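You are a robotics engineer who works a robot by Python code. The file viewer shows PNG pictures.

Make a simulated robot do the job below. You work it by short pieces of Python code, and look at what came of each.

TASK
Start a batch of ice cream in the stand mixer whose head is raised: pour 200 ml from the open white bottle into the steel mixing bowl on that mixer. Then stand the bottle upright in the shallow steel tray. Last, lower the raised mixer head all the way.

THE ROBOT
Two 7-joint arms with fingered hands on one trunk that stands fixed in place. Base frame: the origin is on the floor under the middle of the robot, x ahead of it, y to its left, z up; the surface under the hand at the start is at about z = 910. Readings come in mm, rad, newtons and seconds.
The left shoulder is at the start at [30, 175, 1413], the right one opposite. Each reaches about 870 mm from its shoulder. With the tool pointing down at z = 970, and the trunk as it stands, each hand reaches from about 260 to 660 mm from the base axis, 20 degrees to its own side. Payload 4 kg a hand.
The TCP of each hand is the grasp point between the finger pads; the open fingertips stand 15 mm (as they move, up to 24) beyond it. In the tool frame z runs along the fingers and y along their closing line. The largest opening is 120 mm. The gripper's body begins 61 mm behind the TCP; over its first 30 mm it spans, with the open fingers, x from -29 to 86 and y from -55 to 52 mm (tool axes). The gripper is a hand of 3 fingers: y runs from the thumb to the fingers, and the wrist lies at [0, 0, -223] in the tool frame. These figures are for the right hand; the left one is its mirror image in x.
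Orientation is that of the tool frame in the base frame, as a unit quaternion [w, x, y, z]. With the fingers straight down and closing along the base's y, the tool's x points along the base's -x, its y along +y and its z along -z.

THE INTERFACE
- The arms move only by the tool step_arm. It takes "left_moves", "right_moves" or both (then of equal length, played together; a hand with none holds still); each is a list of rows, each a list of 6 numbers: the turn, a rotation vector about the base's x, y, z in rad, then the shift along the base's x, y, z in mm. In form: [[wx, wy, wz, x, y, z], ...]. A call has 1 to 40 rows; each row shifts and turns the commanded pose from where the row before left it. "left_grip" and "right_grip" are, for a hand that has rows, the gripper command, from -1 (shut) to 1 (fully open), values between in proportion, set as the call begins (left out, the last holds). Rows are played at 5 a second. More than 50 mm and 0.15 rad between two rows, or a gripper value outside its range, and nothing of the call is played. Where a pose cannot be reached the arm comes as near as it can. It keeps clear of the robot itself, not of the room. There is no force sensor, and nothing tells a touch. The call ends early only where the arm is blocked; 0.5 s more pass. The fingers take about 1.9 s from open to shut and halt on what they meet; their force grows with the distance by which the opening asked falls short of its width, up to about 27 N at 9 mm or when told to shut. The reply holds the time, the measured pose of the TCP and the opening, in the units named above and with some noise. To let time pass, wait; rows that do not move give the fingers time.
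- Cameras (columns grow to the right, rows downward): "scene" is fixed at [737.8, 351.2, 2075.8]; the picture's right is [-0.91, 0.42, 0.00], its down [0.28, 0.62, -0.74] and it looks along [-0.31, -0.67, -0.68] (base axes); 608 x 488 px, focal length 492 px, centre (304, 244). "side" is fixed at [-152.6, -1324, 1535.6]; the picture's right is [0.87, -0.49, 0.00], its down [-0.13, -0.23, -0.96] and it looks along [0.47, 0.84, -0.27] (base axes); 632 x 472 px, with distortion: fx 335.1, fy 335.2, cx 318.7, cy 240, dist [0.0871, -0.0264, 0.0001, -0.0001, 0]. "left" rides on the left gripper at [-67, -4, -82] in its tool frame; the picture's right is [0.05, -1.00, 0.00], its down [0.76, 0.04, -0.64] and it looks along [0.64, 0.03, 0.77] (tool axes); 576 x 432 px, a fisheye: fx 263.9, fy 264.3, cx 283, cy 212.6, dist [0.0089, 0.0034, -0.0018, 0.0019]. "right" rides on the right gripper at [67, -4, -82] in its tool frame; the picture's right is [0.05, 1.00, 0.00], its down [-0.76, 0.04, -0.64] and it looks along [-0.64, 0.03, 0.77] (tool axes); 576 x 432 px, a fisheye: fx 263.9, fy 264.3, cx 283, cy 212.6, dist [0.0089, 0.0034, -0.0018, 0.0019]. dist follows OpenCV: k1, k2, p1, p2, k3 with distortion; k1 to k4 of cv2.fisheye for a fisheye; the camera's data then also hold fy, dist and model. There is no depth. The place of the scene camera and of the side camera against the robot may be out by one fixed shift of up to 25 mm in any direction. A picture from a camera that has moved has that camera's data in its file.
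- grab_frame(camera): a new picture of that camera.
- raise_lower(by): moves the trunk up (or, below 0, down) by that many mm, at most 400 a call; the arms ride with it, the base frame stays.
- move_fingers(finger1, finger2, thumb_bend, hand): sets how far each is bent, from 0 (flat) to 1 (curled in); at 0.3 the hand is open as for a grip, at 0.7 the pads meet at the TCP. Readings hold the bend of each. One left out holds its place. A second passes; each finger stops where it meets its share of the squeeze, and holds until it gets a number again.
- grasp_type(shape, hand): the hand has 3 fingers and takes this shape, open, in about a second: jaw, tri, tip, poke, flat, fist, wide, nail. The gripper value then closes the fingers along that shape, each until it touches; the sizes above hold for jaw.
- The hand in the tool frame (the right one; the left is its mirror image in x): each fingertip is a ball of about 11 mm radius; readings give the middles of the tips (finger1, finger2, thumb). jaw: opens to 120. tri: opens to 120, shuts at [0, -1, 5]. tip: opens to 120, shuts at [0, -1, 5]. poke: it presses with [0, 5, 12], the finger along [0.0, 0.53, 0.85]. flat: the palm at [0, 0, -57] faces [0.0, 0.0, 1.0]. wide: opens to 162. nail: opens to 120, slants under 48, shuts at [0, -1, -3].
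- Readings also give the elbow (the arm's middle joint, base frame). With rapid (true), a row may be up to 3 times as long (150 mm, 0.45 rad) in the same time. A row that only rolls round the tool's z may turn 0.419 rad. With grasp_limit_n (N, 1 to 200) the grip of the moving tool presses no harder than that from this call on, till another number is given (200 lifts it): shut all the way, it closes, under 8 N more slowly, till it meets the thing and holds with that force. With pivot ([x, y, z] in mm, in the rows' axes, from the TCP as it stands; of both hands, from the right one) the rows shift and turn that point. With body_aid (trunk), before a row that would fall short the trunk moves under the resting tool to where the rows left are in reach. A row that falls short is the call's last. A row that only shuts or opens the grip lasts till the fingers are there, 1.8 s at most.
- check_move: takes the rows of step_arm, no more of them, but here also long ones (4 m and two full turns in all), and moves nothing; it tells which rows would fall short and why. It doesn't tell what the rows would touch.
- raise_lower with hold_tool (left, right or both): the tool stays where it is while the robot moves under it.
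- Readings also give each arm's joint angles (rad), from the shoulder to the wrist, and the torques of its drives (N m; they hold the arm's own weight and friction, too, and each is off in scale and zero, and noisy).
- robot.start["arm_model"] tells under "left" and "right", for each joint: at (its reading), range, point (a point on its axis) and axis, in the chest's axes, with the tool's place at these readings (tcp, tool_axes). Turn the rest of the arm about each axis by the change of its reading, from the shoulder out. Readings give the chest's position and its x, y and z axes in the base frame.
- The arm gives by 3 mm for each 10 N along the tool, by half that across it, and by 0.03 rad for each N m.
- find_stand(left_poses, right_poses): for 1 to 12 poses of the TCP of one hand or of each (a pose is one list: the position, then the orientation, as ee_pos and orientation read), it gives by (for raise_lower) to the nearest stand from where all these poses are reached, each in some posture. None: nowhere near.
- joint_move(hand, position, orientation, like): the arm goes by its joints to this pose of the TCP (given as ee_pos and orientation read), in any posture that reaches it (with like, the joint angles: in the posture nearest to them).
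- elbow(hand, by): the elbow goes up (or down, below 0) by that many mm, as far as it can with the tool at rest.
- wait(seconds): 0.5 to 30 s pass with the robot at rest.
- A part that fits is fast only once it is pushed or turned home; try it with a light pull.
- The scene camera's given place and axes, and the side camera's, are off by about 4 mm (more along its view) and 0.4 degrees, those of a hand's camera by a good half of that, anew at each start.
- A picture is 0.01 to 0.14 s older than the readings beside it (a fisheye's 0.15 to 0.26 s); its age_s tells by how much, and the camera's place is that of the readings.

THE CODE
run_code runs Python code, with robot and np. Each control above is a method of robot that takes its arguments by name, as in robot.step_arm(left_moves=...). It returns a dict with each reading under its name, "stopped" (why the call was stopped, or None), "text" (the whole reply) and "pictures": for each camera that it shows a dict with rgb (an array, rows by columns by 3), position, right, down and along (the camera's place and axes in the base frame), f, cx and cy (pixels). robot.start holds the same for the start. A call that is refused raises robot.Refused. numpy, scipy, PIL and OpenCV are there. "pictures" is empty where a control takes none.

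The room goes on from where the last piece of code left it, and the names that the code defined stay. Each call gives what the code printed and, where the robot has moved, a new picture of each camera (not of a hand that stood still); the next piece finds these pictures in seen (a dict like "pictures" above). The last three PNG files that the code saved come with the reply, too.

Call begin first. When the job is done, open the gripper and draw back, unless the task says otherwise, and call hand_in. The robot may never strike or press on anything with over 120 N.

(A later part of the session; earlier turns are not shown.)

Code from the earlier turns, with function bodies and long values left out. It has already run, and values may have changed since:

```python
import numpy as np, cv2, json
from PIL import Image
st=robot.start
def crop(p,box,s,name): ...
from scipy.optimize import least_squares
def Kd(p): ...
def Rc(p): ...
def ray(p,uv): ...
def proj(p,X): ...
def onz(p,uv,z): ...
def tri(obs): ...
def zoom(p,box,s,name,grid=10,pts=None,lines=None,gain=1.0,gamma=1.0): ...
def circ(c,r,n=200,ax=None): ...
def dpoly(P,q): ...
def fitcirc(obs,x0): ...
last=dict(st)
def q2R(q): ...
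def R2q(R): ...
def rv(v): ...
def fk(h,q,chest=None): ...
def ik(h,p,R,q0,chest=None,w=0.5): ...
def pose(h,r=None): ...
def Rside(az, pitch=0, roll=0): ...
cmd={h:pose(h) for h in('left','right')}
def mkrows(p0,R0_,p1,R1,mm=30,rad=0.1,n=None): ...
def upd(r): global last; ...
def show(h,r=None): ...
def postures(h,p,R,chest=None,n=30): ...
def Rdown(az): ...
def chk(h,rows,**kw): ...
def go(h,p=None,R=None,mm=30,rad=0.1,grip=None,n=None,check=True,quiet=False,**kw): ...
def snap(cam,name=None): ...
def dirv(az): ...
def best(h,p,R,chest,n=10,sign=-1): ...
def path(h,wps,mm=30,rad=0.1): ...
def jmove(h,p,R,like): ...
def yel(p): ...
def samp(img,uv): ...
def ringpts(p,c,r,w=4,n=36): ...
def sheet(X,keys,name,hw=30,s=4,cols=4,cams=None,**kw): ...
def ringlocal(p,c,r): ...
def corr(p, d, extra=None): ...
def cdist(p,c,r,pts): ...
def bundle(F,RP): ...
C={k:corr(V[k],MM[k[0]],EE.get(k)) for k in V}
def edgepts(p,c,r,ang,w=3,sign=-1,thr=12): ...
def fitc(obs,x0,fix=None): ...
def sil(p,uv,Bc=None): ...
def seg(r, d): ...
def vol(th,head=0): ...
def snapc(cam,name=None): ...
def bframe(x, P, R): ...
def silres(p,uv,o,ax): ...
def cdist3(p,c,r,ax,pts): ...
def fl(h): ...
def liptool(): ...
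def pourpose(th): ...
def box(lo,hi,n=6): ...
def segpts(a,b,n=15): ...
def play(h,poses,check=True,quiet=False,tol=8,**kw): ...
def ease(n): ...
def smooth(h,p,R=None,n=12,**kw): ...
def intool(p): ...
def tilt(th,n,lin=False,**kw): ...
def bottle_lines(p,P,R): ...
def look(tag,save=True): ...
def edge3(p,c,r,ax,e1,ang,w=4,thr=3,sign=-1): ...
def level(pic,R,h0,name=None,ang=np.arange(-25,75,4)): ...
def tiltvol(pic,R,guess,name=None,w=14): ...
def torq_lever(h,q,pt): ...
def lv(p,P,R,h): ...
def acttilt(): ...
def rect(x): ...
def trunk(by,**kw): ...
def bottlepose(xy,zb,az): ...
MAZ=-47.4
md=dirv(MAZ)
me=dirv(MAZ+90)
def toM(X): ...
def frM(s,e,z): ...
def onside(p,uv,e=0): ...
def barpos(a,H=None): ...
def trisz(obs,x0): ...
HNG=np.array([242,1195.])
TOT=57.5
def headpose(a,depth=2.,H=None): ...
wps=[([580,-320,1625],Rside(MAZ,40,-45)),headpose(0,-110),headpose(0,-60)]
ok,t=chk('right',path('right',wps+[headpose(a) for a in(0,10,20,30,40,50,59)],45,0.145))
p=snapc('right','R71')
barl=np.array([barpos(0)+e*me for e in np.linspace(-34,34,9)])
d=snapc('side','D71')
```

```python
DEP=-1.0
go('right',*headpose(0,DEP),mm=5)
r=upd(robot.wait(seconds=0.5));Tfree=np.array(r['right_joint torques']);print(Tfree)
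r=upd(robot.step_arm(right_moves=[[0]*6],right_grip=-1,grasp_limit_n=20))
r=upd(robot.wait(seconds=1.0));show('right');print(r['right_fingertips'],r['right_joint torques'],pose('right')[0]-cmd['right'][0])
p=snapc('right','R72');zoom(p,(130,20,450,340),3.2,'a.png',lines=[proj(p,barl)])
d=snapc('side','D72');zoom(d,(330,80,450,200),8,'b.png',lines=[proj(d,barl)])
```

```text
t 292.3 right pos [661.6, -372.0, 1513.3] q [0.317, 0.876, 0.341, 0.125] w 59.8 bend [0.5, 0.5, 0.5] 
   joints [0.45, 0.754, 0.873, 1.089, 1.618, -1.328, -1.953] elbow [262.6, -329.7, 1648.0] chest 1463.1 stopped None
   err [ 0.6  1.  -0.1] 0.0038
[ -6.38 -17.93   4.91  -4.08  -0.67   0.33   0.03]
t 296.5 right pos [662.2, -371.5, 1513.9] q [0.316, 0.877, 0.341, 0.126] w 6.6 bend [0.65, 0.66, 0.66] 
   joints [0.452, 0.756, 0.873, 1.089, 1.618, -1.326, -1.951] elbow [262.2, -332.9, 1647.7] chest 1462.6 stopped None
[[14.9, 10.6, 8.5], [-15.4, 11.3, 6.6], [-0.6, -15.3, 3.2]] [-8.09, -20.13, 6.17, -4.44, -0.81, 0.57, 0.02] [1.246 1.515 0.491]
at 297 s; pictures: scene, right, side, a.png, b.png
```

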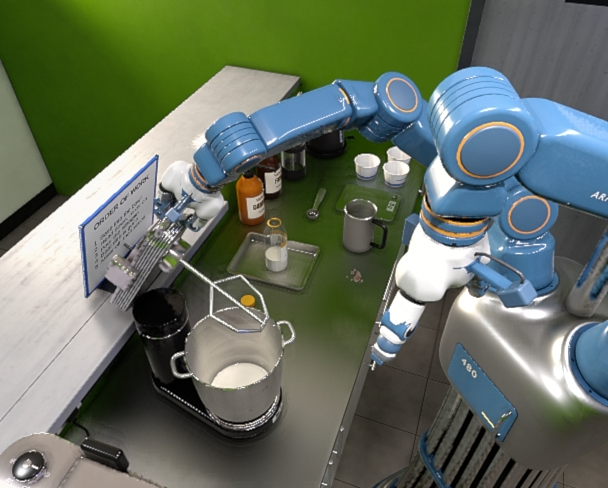

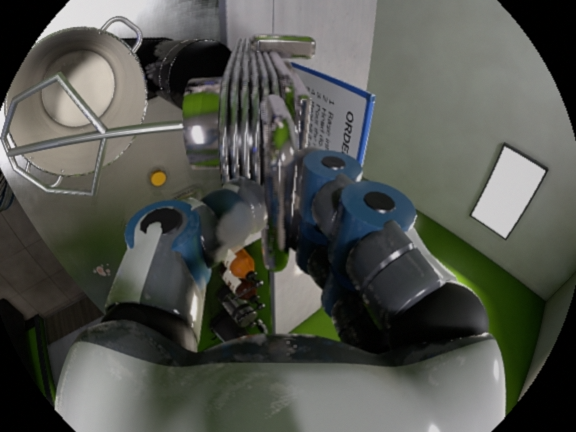

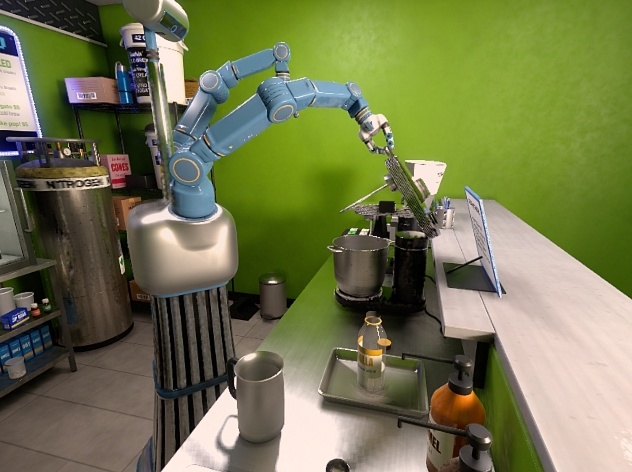

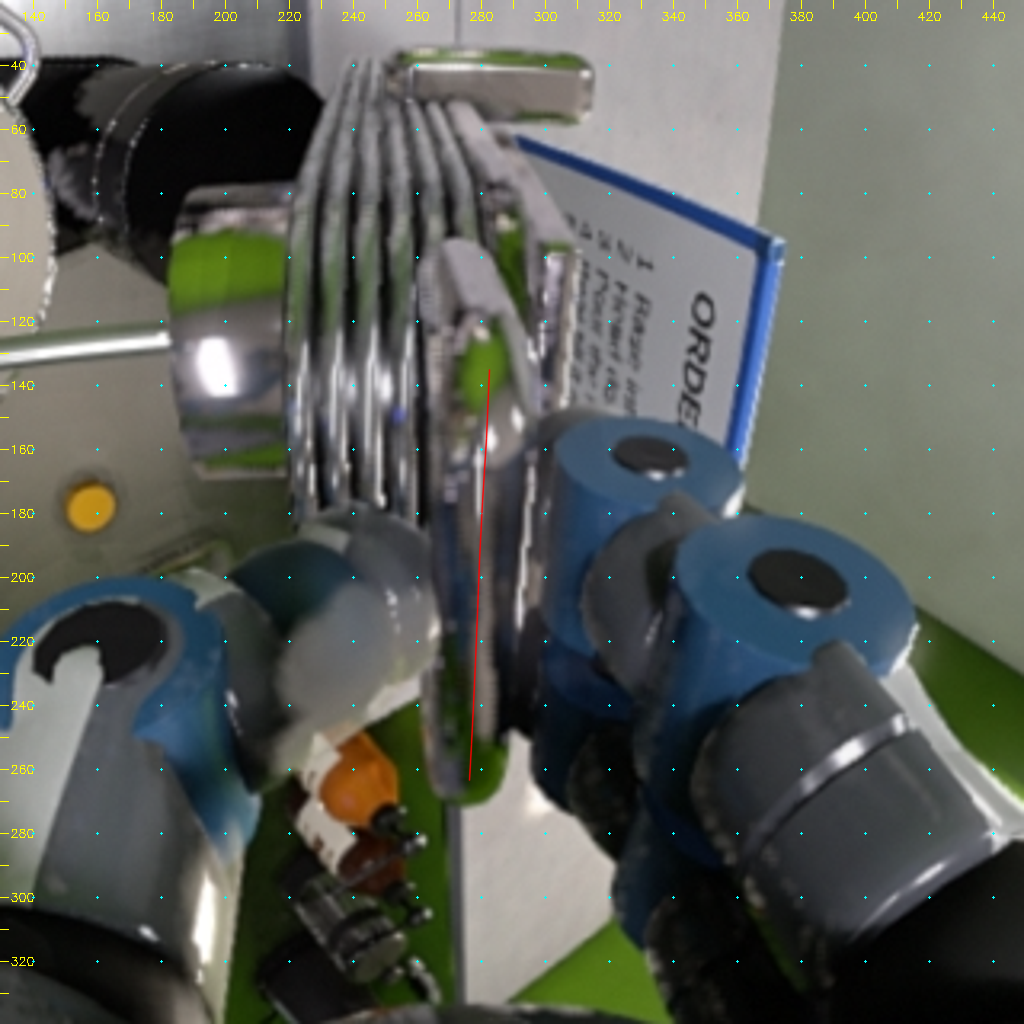

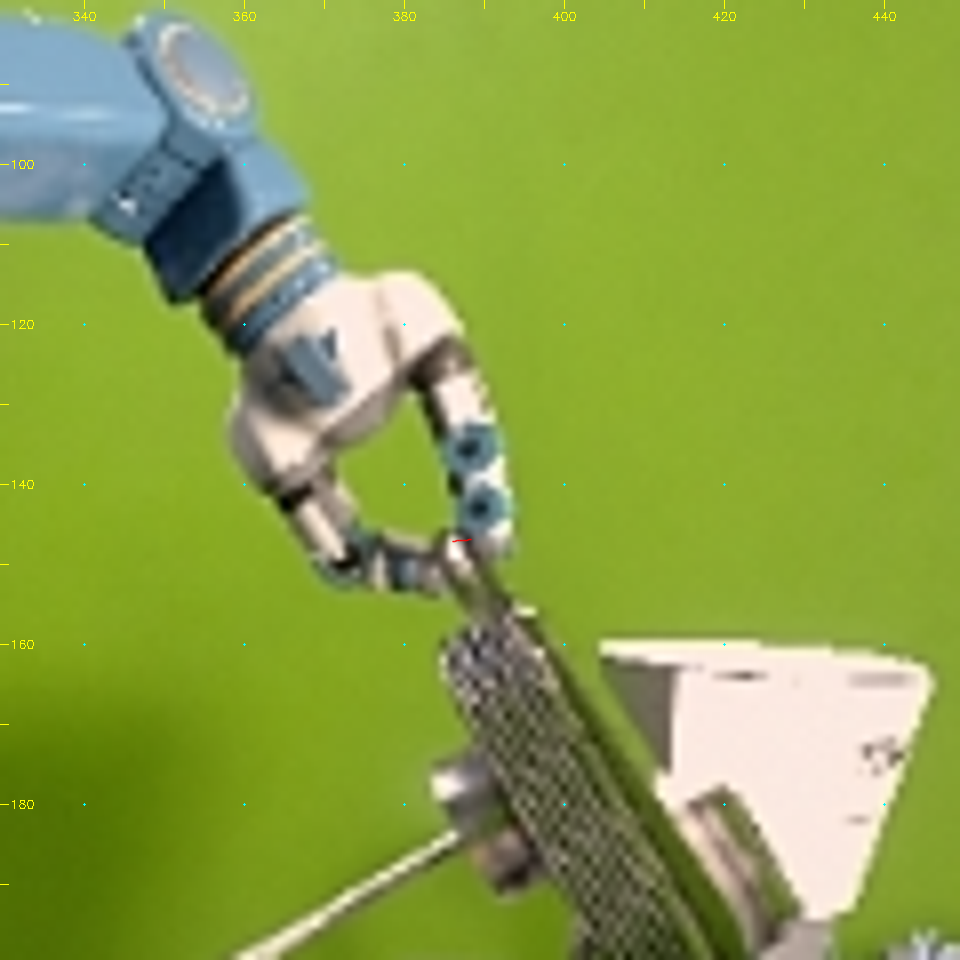

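```python
free=[(st['right_joint angles'],st['right_joint torques']),([0.449,-0.087,0.346,1.55,-0.319,1.634,-1.702],[-2.35,-8.43,2.24,-5.61,0.0,-0.08,0.04]),
([1.77,1.475,0.222,1.677,-1.126,-1.588,1.19],[0.37,-14.54,2.08,1.03,-0.36,-1.2,-0.04]),([1.541,1.314,0.513,1.288,-0.777,-1.063,1.323],[-1.96,-18.5,4.3,-2.61,-0.27,-1.3,0.01]),
([0.45,0.754,0.873,1.089,1.618,-1.328,-1.953],list(Tfree))]
def greg(q):
    P,R,pts,axs=fk('right',q);cols=[]
    for pt,n in((pts[3],3),(pts[4],4),(pts[5],5),(P-100*R[:,2],7)):
        l=-torq_lever('right',q,pt);l[n:]=0;cols.append(l)
    return np.array(cols).T
Gm=np.linalg.lstsq(np.vstack([greg(q) for q,t in free]),np.concatenate([t for q,t in free]),rcond=None)[0];print(Gm,[(greg(q)@Gm-t).round(1) for q,t in free])
def force(r=None):
    r=r or last;q=np.array(r['right_joint angles']);P,R,pts,axs=fk('right',q)
    J=np.array([np.cross(a,P-p) for p,a in zip(pts,axs)])/1000;w=1/np.array([.6,.7,.5,.4,.15,.15,.1])
    return np.linalg.lstsq(J*w[:,None],(np.array(r['right_joint torques'])-greg(q)@Gm)*w,rcond=None)[0]
def report(a):
    P,R=pose('right');m=toM(P);v=np.array([m[0],m[2]])-HNG;rad=v/np.linalg.norm(v);rad3=rad[0]*md+[0,0,rad[1]];tan3=-rad[1]*md+[0,0,rad[0]]
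    F_=force();e=P-cmd['right'][0]
    print('a %.1f'%a,'sez',m.round(1),'push N (down-arc,out,side)',np.round([F_@tan3,F_@rad3,F_@me],1),'dev',np.round([e@tan3,e@rad3,e@me],1),'w',last['right_gripper_width'],last['right_bend'])
    return np.array([F_@tan3,F_@rad3,F_@me])
ANG=[0.]
def arc(a,n,**kw):
    a0=ANG[0];play('right',[headpose(a0+(a-a0)*s,DEP) for s in np.arange(1,n+1)/n],check=False,quiet=True,tol=15,**kw);ANG[0]=a
    upd(robot.wait(seconds=0.5));return report(a)
report(0)
for a in(0.7,1.4,2.2,3.2,4.5,6):
    f=arc(a,3)
    if np.linalg.norm(f)>35: break
p=snapc('right','R73')
d=snapc('side','D73');zoom(d,(310,80,450,260),6,'b.png')
```

```text
[2.36  0.73  0.819 0.986] [array([ 0.1, -0. ,  0.2,  0.1, -0. , -0. , -0. ]), array([ 0.1,  0.3,  0.2, -0.2, -0. ,  0.1, -0. ]), array([-0.1,  0.2,  0.1, -0.2, -0.1,  0.1,  0. ]), array([ 0.2, -0.3,  0.2,  0.2,  0. ,  0.2, -0. ]), array([ 0.3, -0. ,  0.3,  0.1, -0. , -0. , -0. ])]
a 0.0 sez [  80.4    3.9 1513.9] push N (down-arc,out,side) [-0.3  4.   0.8] dev [0.  0.6 1.9] w 6.6 [0.65, 0.66, 0.66]
a 0.7 sez [  78.3    1.9 1512.2] push N (down-arc,out,side) [ 2.8  3.7 -0.1] dev [-1.7 -0.  -0.1] w 6.5 [0.64, 0.66, 0.66]
a 1.4 sez [  74.5    2.6 1509.6] push N (down-arc,out,side) [2.7 4.9 0.4] dev [-1.5 -0.6  0.6] w 6.8 [0.64, 0.66, 0.66]
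a 2.2 sez [  70.     2.  1507.4] push N (down-arc,out,side) [ 2.   3.4 -0.3] dev [-1.5 -0.3  0. ] w 6.6 [0.65, 0.66, 0.66]
a 3.2 sez [  64.5    3.  1503.4] push N (down-arc,out,side) [0.8 3.7 0.6] dev [-1.  -1.1  1. ] w 6.6 [0.65, 0.66, 0.66]
a 4.5 sez [  54.5    1.1 1499.5] push N (down-arc,out,side) [-0.4  2.5  2. ] dev [ 1.6  0.7 -0.9] w 6.5 [0.65, 0.66, 0.66]
a 6.0 sez [  48.1    3.2 1493.7] push N (down-arc,out,side) [-3.8  6.3  2.6] dev [ 0.8 -0.8  1.2] w 6.5 [0.65, 0.67, 0.66]
at 306 s; pictures: scene, right, side, b.png
```

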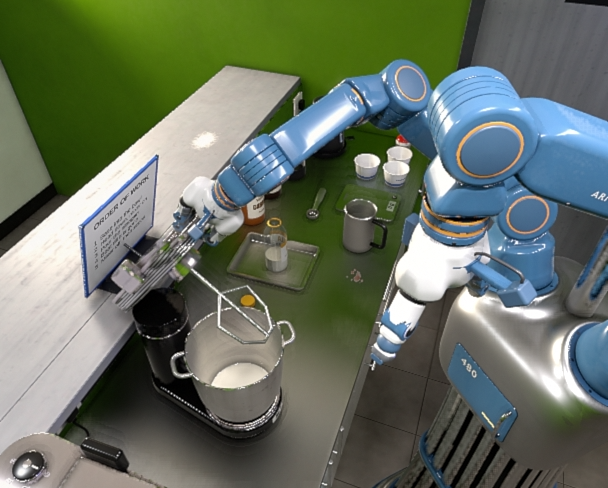

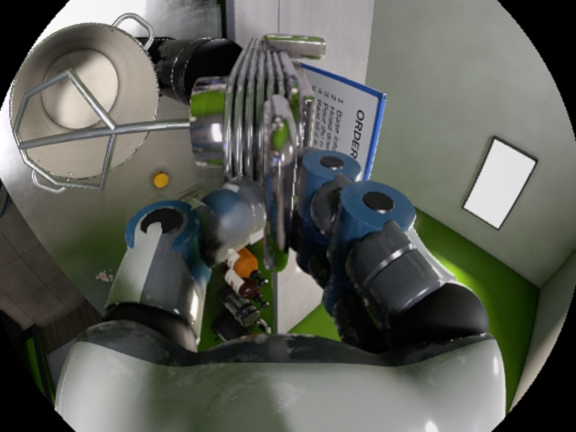

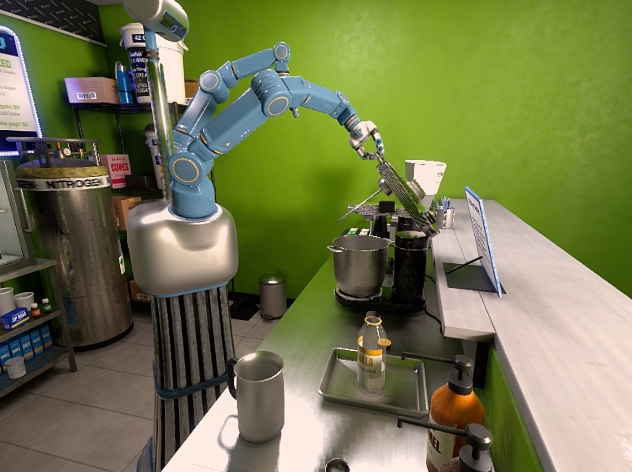

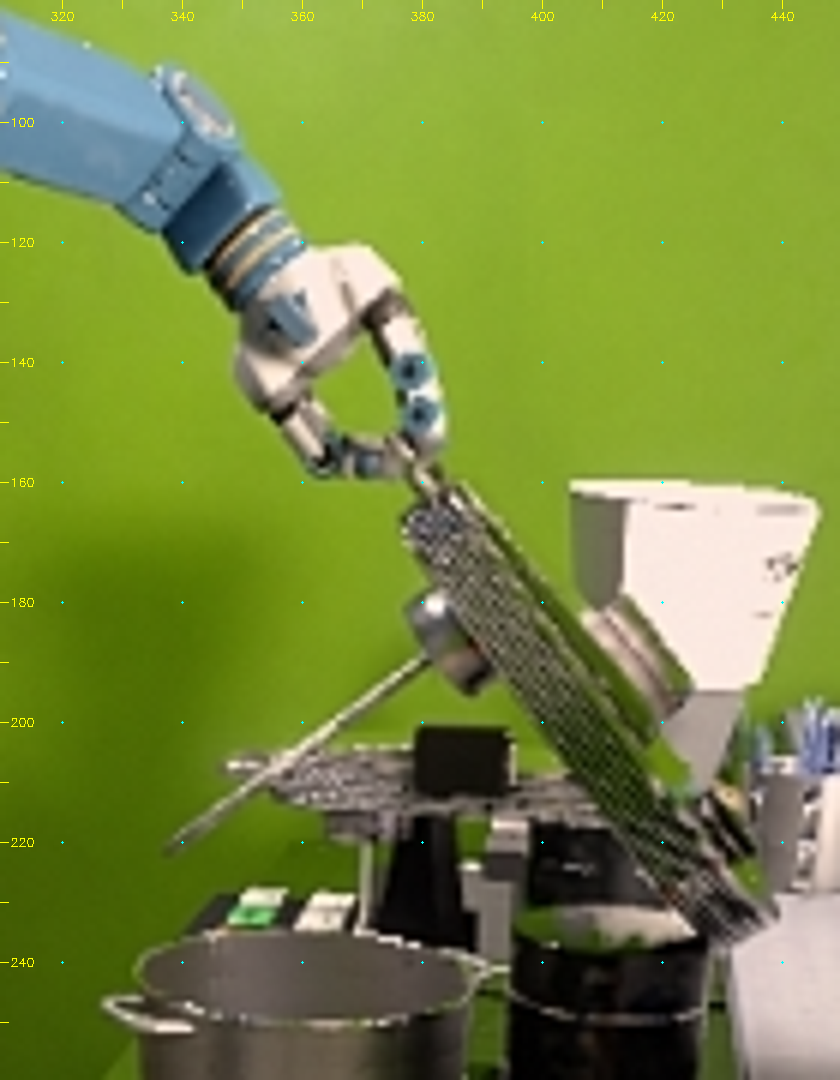

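```python
for a in(9,12,15,18,21,24,27,30):
    f=arc(a,5)
    if np.linalg.norm(f)>28: break
p=snapc('right','R74')
d=snapc('side','D74');zoom(d,(290,120,450,300),6,'b.png')
```

```text
a 9.0 sez [  32.4    1.6 1484.6] push N (down-arc,out,side) [-4.6  6.8  1.7] dev [ 0.2  0.6 -0.4] w 6.3 [0.65, 0.67, 0.66]
a 12.0 sez [  17.9    2.4 1473.4] push N (down-arc,out,side) [-5.   5.9  1.9] dev [-0.2  0.5  0.4] w 6.4 [0.65, 0.66, 0.66]
a 15.0 sez [   2.9    3.  1460.9] push N (down-arc,out,side) [-4.4  7.8 -0.4] dev [0.7 0.7 1. ] w 6.8 [0.66, 0.72, 0.66]
a 18.0 sez [ -10.4    2.  1447.4] push N (down-arc,out,side) [-5.5  7.3  1.2] dev [ 1.   0.1 -0. ] w 6.8 [0.66, 0.66, 0.66]
a 21.0 sez [ -23.     2.2 1433.7] push N (down-arc,out,side) [-5.8  6.5  1.4] dev [ 0.9 -0.2  0.2] w 7.0 [0.66, 0.67, 0.66]
a 24.0 sez [ -35.3    1.7 1418.5] push N (down-arc,out,side) [-7.2  6.3  1.6] dev [ 1.8 -0.7 -0.3] w 7.3 [0.66, 0.67, 0.66]
a 27.0 sez [ -47.5    3.7 1405.1] push N (down-arc,out,side) [-6.5  7.4  0.9] dev [1.2 0.9 1.7] w 7.3 [0.66, 0.67, 0.66]
a 30.0 sez [ -57.1    2.8 1389. ] push N (down-arc,out,side) [-7.7  7.7  1.2] dev [ 1.2 -0.2  0.8] w 7.3 [0.66, 0.67, 0.66]
at 321 s; pictures: scene, right, side, b.png
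```

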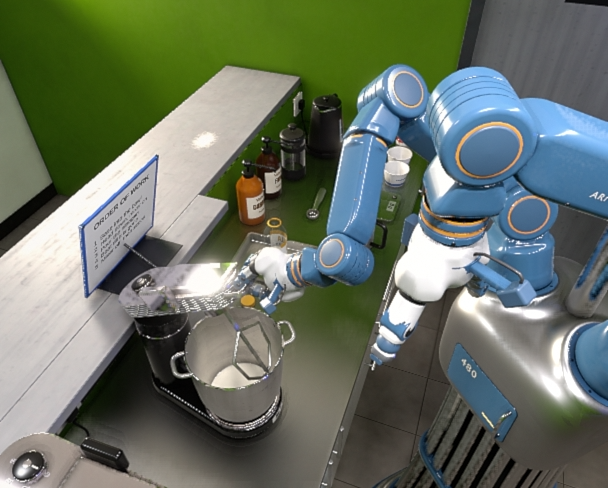

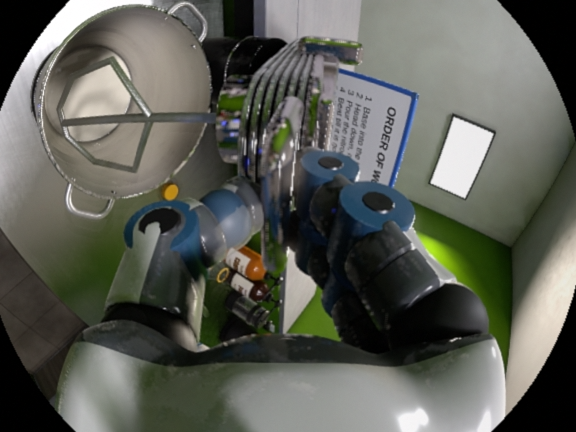

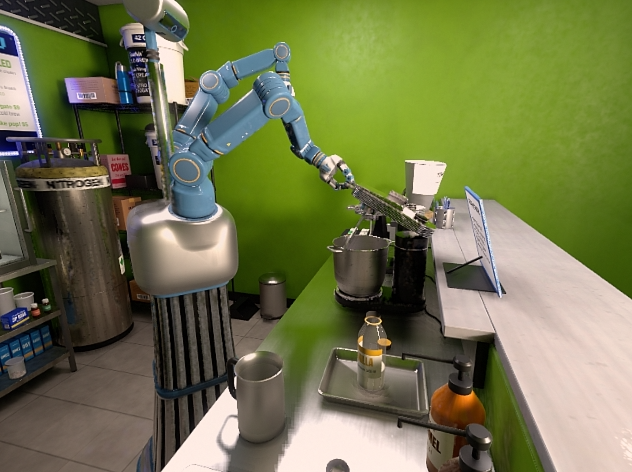

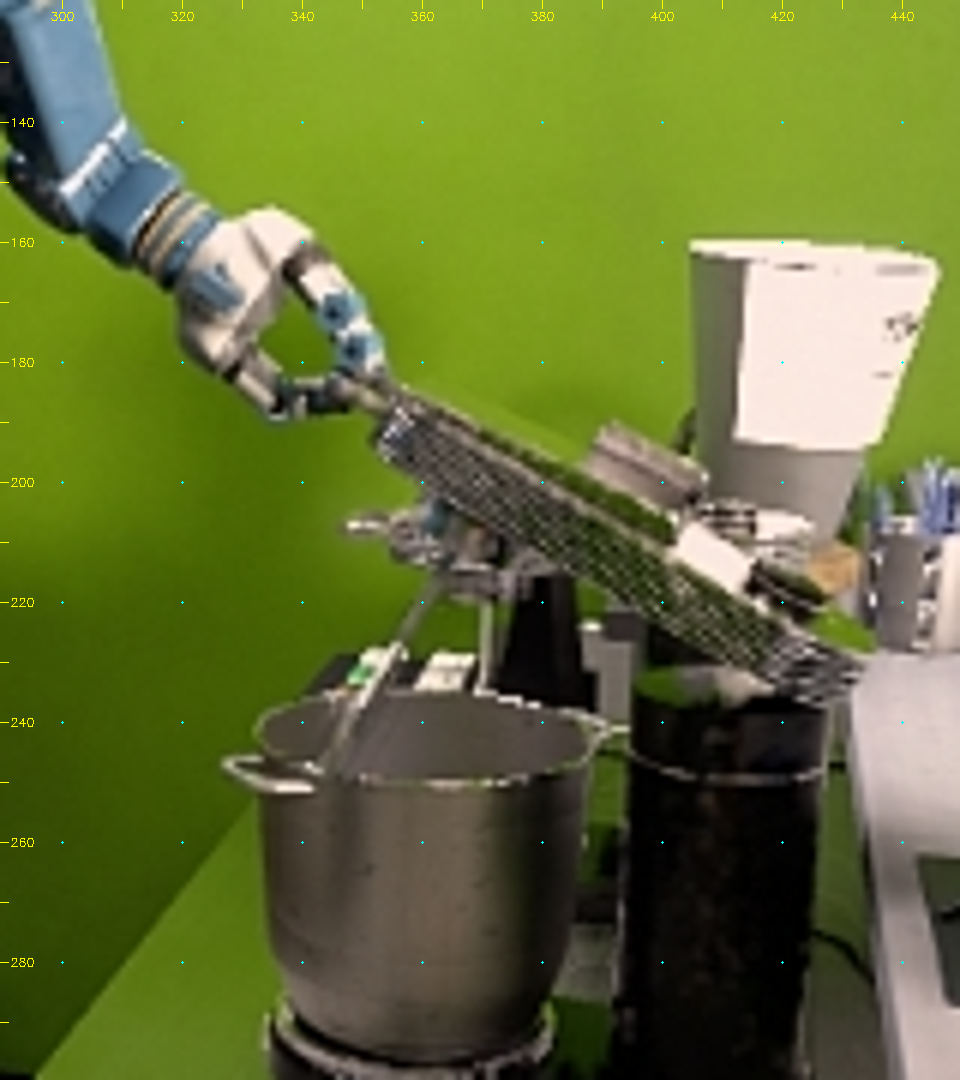

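```python
for a in(33,36,39,42,45,48,51,53):
    f=arc(a,5)
    if np.linalg.norm(f)>28 or f[0]>5: break
show('right')
p=snapc('right','R75')
d=snapc('side','D75');zoom(d,(280,160,440,320),6,'b.png')
```

```text
a 33.0 sez [ -67.2    3.6 1372.6] push N (down-arc,out,side) [-7.1  7.2  0.7] dev [ 1.9 -0.1  1.6] w 7.4 [0.66, 0.67, 0.66]
a 36.0 sez [ -74.1    3.3 1357.5] push N (down-arc,out,side) [-7.6  7.4  1.2] dev [-0.2 -1.3  1.3] w 7.4 [0.66, 0.67, 0.66]
a 39.0 sez [ -83.     3.6 1340.3] push N (down-arc,out,side) [-8.5  8.4  0.3] dev [ 0.6 -0.7  1.6] w 7.5 [0.66, 0.67, 0.66]
a 42.0 sez [ -89.2    3.3 1323.4] push N (down-arc,out,side) [-8.7  7.5  0.1] dev [-0.1 -1.4  1.3] w 7.5 [0.66, 0.72, 0.66]
a 45.0 sez [ -96.5    4.  1305.8] push N (down-arc,out,side) [-10.1   7.1   0.5] dev [ 0.4 -0.4  2. ] w 7.5 [0.67, 0.72, 0.66]
a 48.0 sez [-100.9    3.1 1287.5] push N (down-arc,out,side) [-8.8  7.4  0.1] dev [ 0.6 -1.4  1.1] w 7.4 [0.67, 0.72, 0.66]
a 51.0 sez [-105.8    3.4 1269.4] push N (down-arc,out,side) [-11.7   8.4  -0.8] dev [ 0.7 -0.9  1.4] w 7.4 [0.67, 0.72, 0.66]
a 53.0 sez [-108.4    1.8 1257.5] push N (down-arc,out,side) [-14.    6.5  -0.2] dev [ 0.5 -0.6 -0.2] w 7.5 [0.72, 0.72, 0.66]
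t 335.6 right pos [532.9, -234.0, 1257.5] q [0.513, 0.778, 0.302, 0.201] w 7.5 bend [0.72, 0.72, 0.66] 
   joints [0.316, 1.072, 0.508, 2.054, 0.817, -1.712, -0.585] elbow [323.9, -293.4, 1560.5] chest 1461.8 stopped None
at 336 s; pictures: scene, right, side, b.png
```

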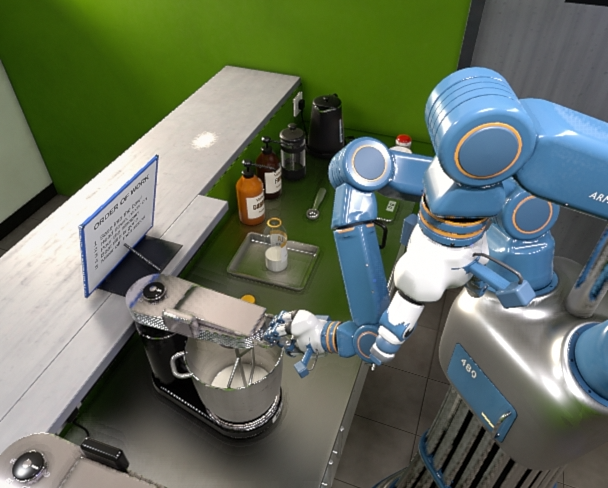

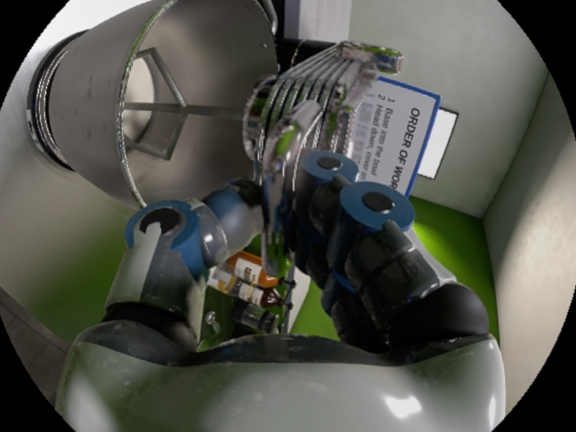

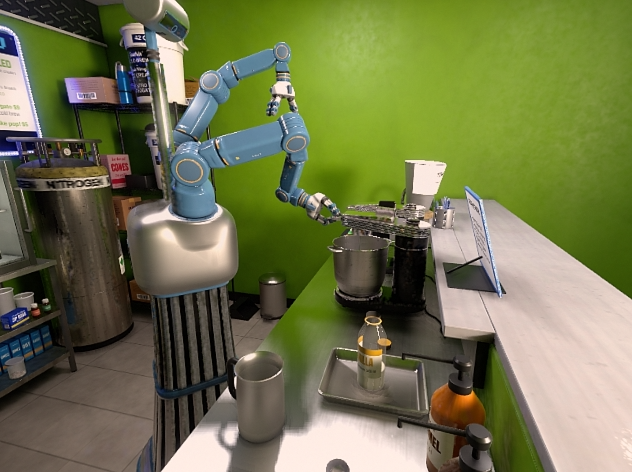

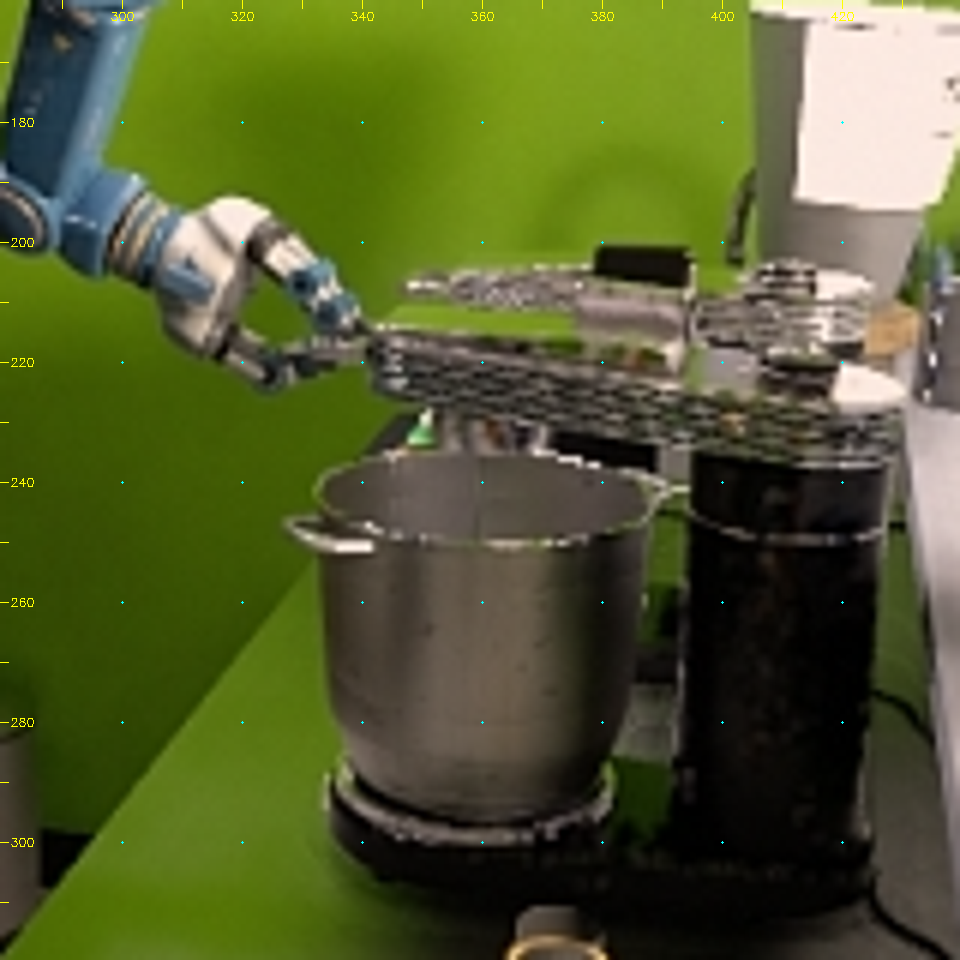

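```python
for a in np.arange(54,62,0.7):
    f=arc(a,3)
    if np.linalg.norm(f)>28 or f[0]>7: break
show('right')
p=snapc('right','R76')
d=snapc('side','D76');zoom(d,(280,160,440,320),6,'b.png')
```

```text
a 54.0 sez [-109.5    3.8 1249.6] push N (down-arc,out,side) [-14.4   6.8  -0.1] dev [ 2.3 -0.8  1.8] w 7.0 [0.66, 0.66, 0.66]
a 54.7 sez [-109.4    3.2 1243.8] push N (down-arc,out,side) [-16.2   6.1   0.5] dev [ 3.7 -1.7  1.2] w 7.7 [0.72, 0.73, 0.66]
a 55.4 sez [-109.7    4.1 1241.8] push N (down-arc,out,side) [-16.5   5.8   0.9] dev [ 1.3 -1.7  2.1] w 7.7 [0.72, 0.72, 0.66]
a 56.1 sez [-110.9    3.9 1236.8] push N (down-arc,out,side) [-14.9   6.7  -0.6] dev [ 2.1 -1.2  1.9] w 7.7 [0.72, 0.72, 0.66]
a 56.8 sez [-110.6    2.5 1233.9] push N (down-arc,out,side) [-13.    6.7   0.1] dev [ 0.6 -1.8  0.5] w 7.6 [0.67, 0.72, 0.66]
a 57.5 sez [-110.5    3.8 1230.9] push N (down-arc,out,side) [-9.5  7.4  0.6] dev [-0.7 -2.1  1.8] w 7.8 [0.72, 0.72, 0.66]
a 58.2 sez [-110.6    3.  1228.9] push N (down-arc,out,side) [-3.3  9.7  0.9] dev [-3.1 -2.3  1. ] w 7.0 [0.66, 0.67, 0.67]
a 58.9 sez [-110.6    3.3 1228.3] push N (down-arc,out,side) [3.3 8.7 1.9] dev [-6.8 -2.3  1.3] w 7.4 [0.67, 0.67, 0.67]
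a 59.6 sez [-111.2    4.3 1227.9] push N (down-arc,out,side) [11.2 11.   2.8] dev [-10.7  -1.6   2.3] w 7.1 [0.66, 0.67, 0.67]
t 348.6 right pos [532.8, -230.3, 1227.9] q [0.542, 0.759, 0.289, 0.215] w 7.1 bend [0.66, 0.67, 0.67] 
   joints [0.297, 1.192, 0.44, 1.995, 0.728, -1.792, -0.513] elbow [341.3, -280.2, 1520.9] chest 1463.8 stopped None
at 349 s; pictures: scene, right, side, b.png
```

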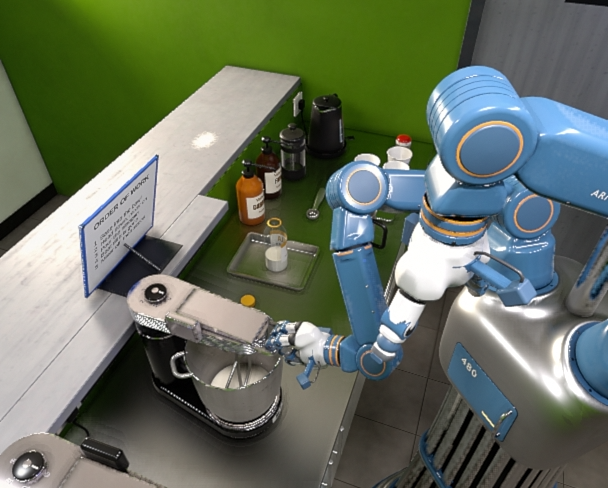

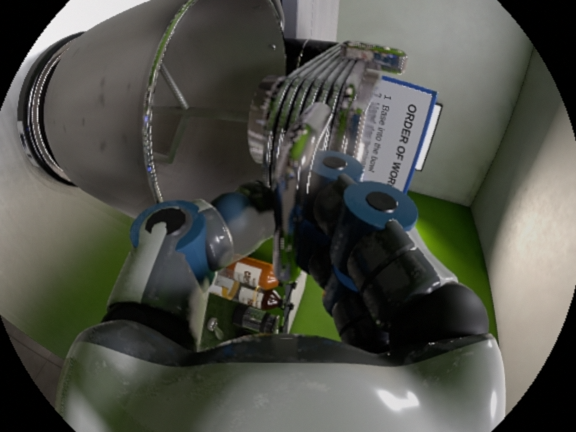

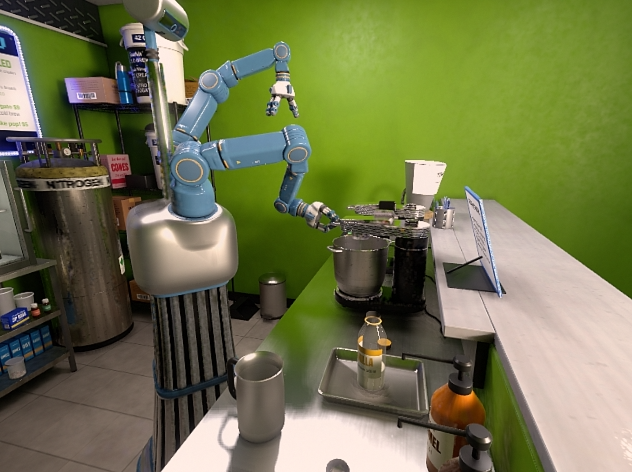

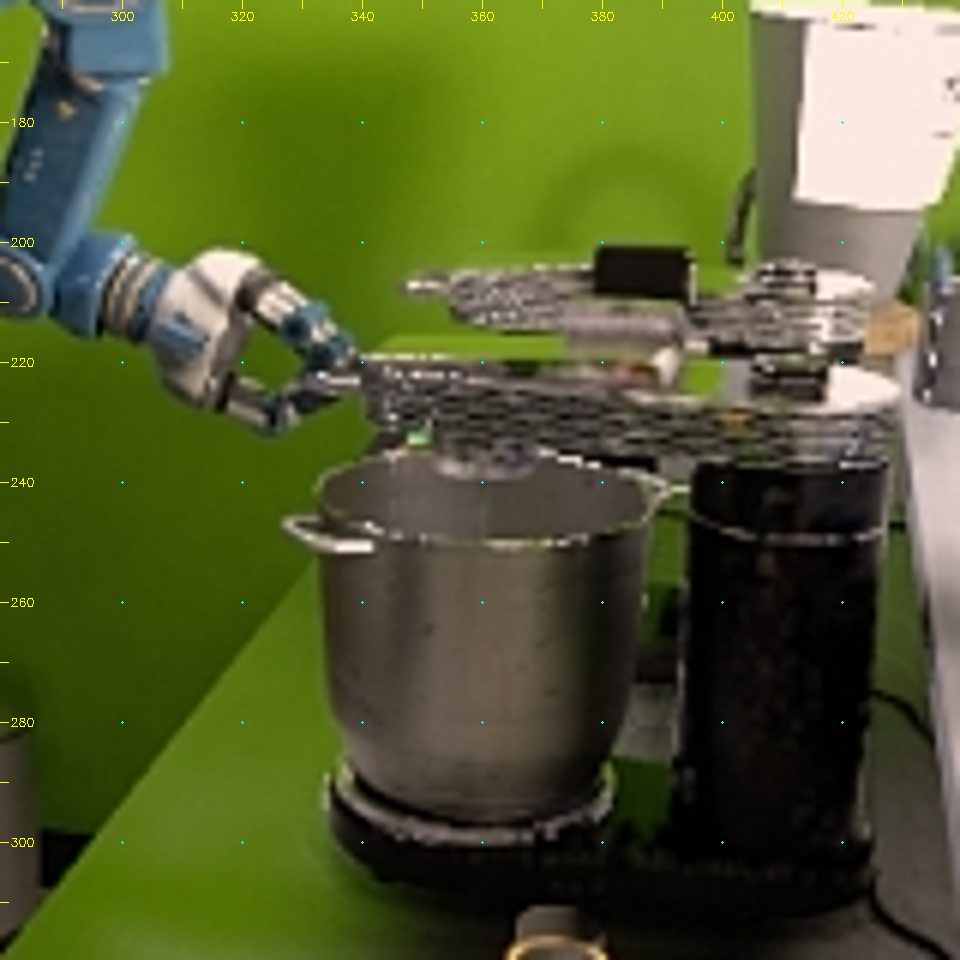

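```python
arc(58.3,3)
r=upd(robot.step_arm(right_moves=[[0]*6]*4,right_grip=-0.35));upd(robot.wait(seconds=0.5));report(58.3)
P,R=cmd['right']
smooth('right',P-45*R[:,2],n=8);report(58.3)
robot.wait(seconds=0.5);snapc('right','R80')
d=snapc('side','D80');zoom(d,(280,160,440,320),6,'b.png')
```

```text
a 58.3 sez [-110.     3.6 1228. ] push N (down-arc,out,side) [-2.3 10.3  0.9] dev [-2.8 -2.9  1.6] w 7.1 [0.67, 0.72, 0.67]
a 58.3 sez [-113.9    3.  1226.3] push N (down-arc,out,side) [-0.4  0.  -0.2] dev [-0.8  0.8  1. ] w 38.4 [0.57, 0.57, 0.58]
t 355.1 right pos [500.2, -196.7, 1242.3] q [0.535, 0.763, 0.297, 0.209] w 38.4 bend [0.57, 0.57, 0.58] 
   joints [0.08, 1.114, 0.319, 2.1, 0.944, -1.747, -0.358] elbow [344.8, -230.3, 1565.4] chest 1462.0 stopped None
   err [-0.9  2.5  1.8] 0.0057
a 58.3 sez [-158.     3.  1242.3] push N (down-arc,out,side) [-0.2 -0.2 -0.5] dev [-1.5  2.6  1. ] w 38.4 [0.57, 0.57, 0.58]
at 356 s; pictures: scene, right, side, b.png
```

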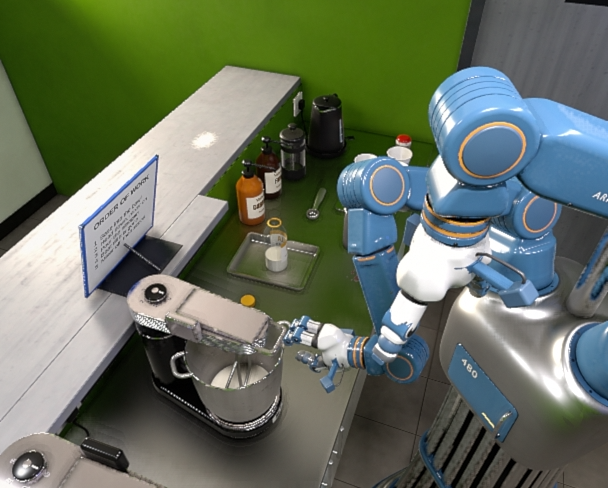

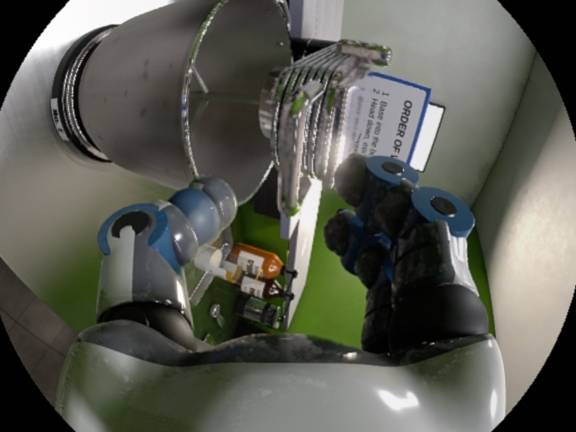

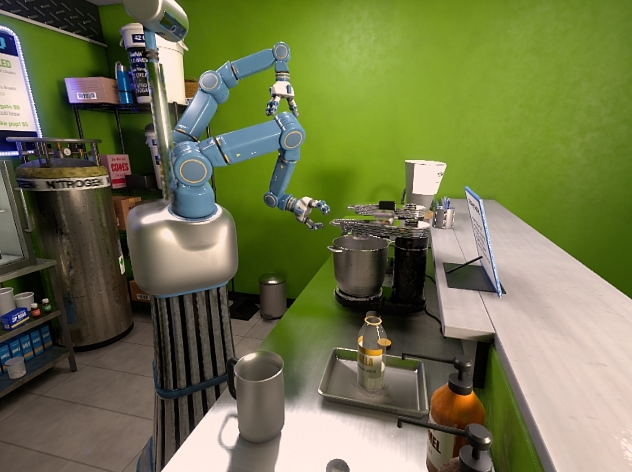

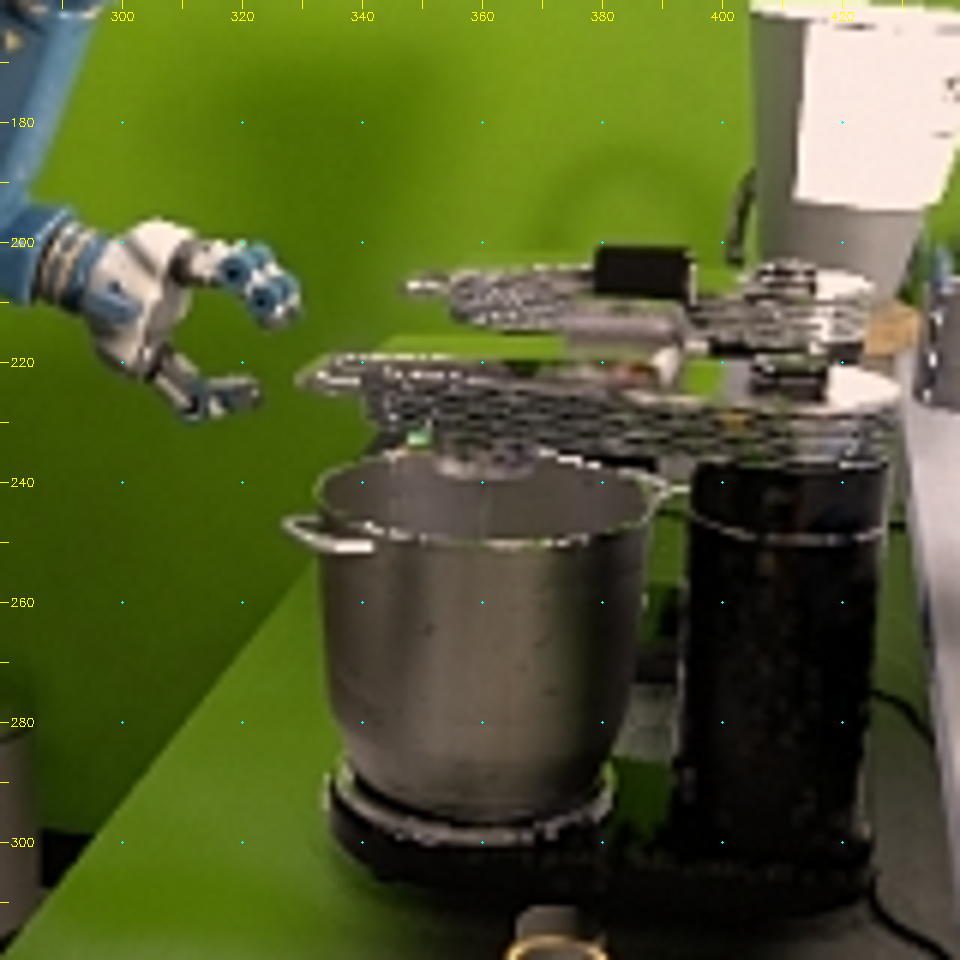

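```python
wps=[([480,-200,1350],Rside(MAZ,35,-90)),([450,-380,1430],Rside(-35,40,-45)),([440,-480,1400],Rside(-30,35,0))]
ok,t=chk('right',path('right',wps,40,0.14));print(t)
if ok:
    go('right',*wps[0]);go('right',*wps[1],grip=1.0,grasp_limit_n=200);go('right',*wps[2])
    robot.wait(seconds=2);p=snapc('right','R90');s=snapc('scene','S90');d=snapc('side','D90');l=snapc('left','L90')
    zoom(p,(0,40,576,340),2,'a.png',grid=0)
    Image.fromarray(np.hstack([zoom(C['S0'],(100,90,440,450),2,None,grid=0),zoom(s,(100,90,440,450),2,None,grid=0)])).save('b.png')
    zoom(l,(150,90,440,320),3.6,'c.png',grid=0)
```

```text
every row is in reach
right fingertips at the last pose, as now bent (base frame): [[436.0, -511.0, 1411.0], [421.0, -502.0, 1387.0], [458.0, -453.0, 1400.0]]
t 356.9 right pos [481.7, -197.1, 1352.5] q [0.427, 0.828, 0.324, 0.167] w 38.3 bend [0.57, 0.57, 0.58] 
   joints [0.171, 0.665, 0.583, 2.238, 1.288, -1.463, -0.665] elbow [259.1, -276.5, 1683.2] chest 1462.1 stopped None
   err [1.7 2.9 2.5] 0.0081
t 358.9 right pos [450.6, -377.3, 1432.5] q [0.267, 0.904, 0.079, 0.326] w 118.8 bend [0.3, 0.3, 0.31] 
   joints [0.696, 0.016, 0.487, 2.33, 1.183, -0.55, -0.372] elbow [70.1, -299.5, 1771.9] chest 1462.1 stopped None
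   err [0.6 2.7 2.5] 0.0105
t 361.1 right pos [439.9, -478.9, 1401.1] q [0.115, 0.857, -0.226, 0.448] w 118.8 bend [0.3, 0.3, 0.31] 
   joints [0.984, 0.096, 0.379, 2.272, 0.202, -0.387, 1.052] elbow [79.4, -335.6, 1754.9] chest 1462.3 stopped None
   err [-0.1  1.1  1.1] 0.0122
at 363 s; pictures: scene, right, side, a.png, b.png, c.png
```

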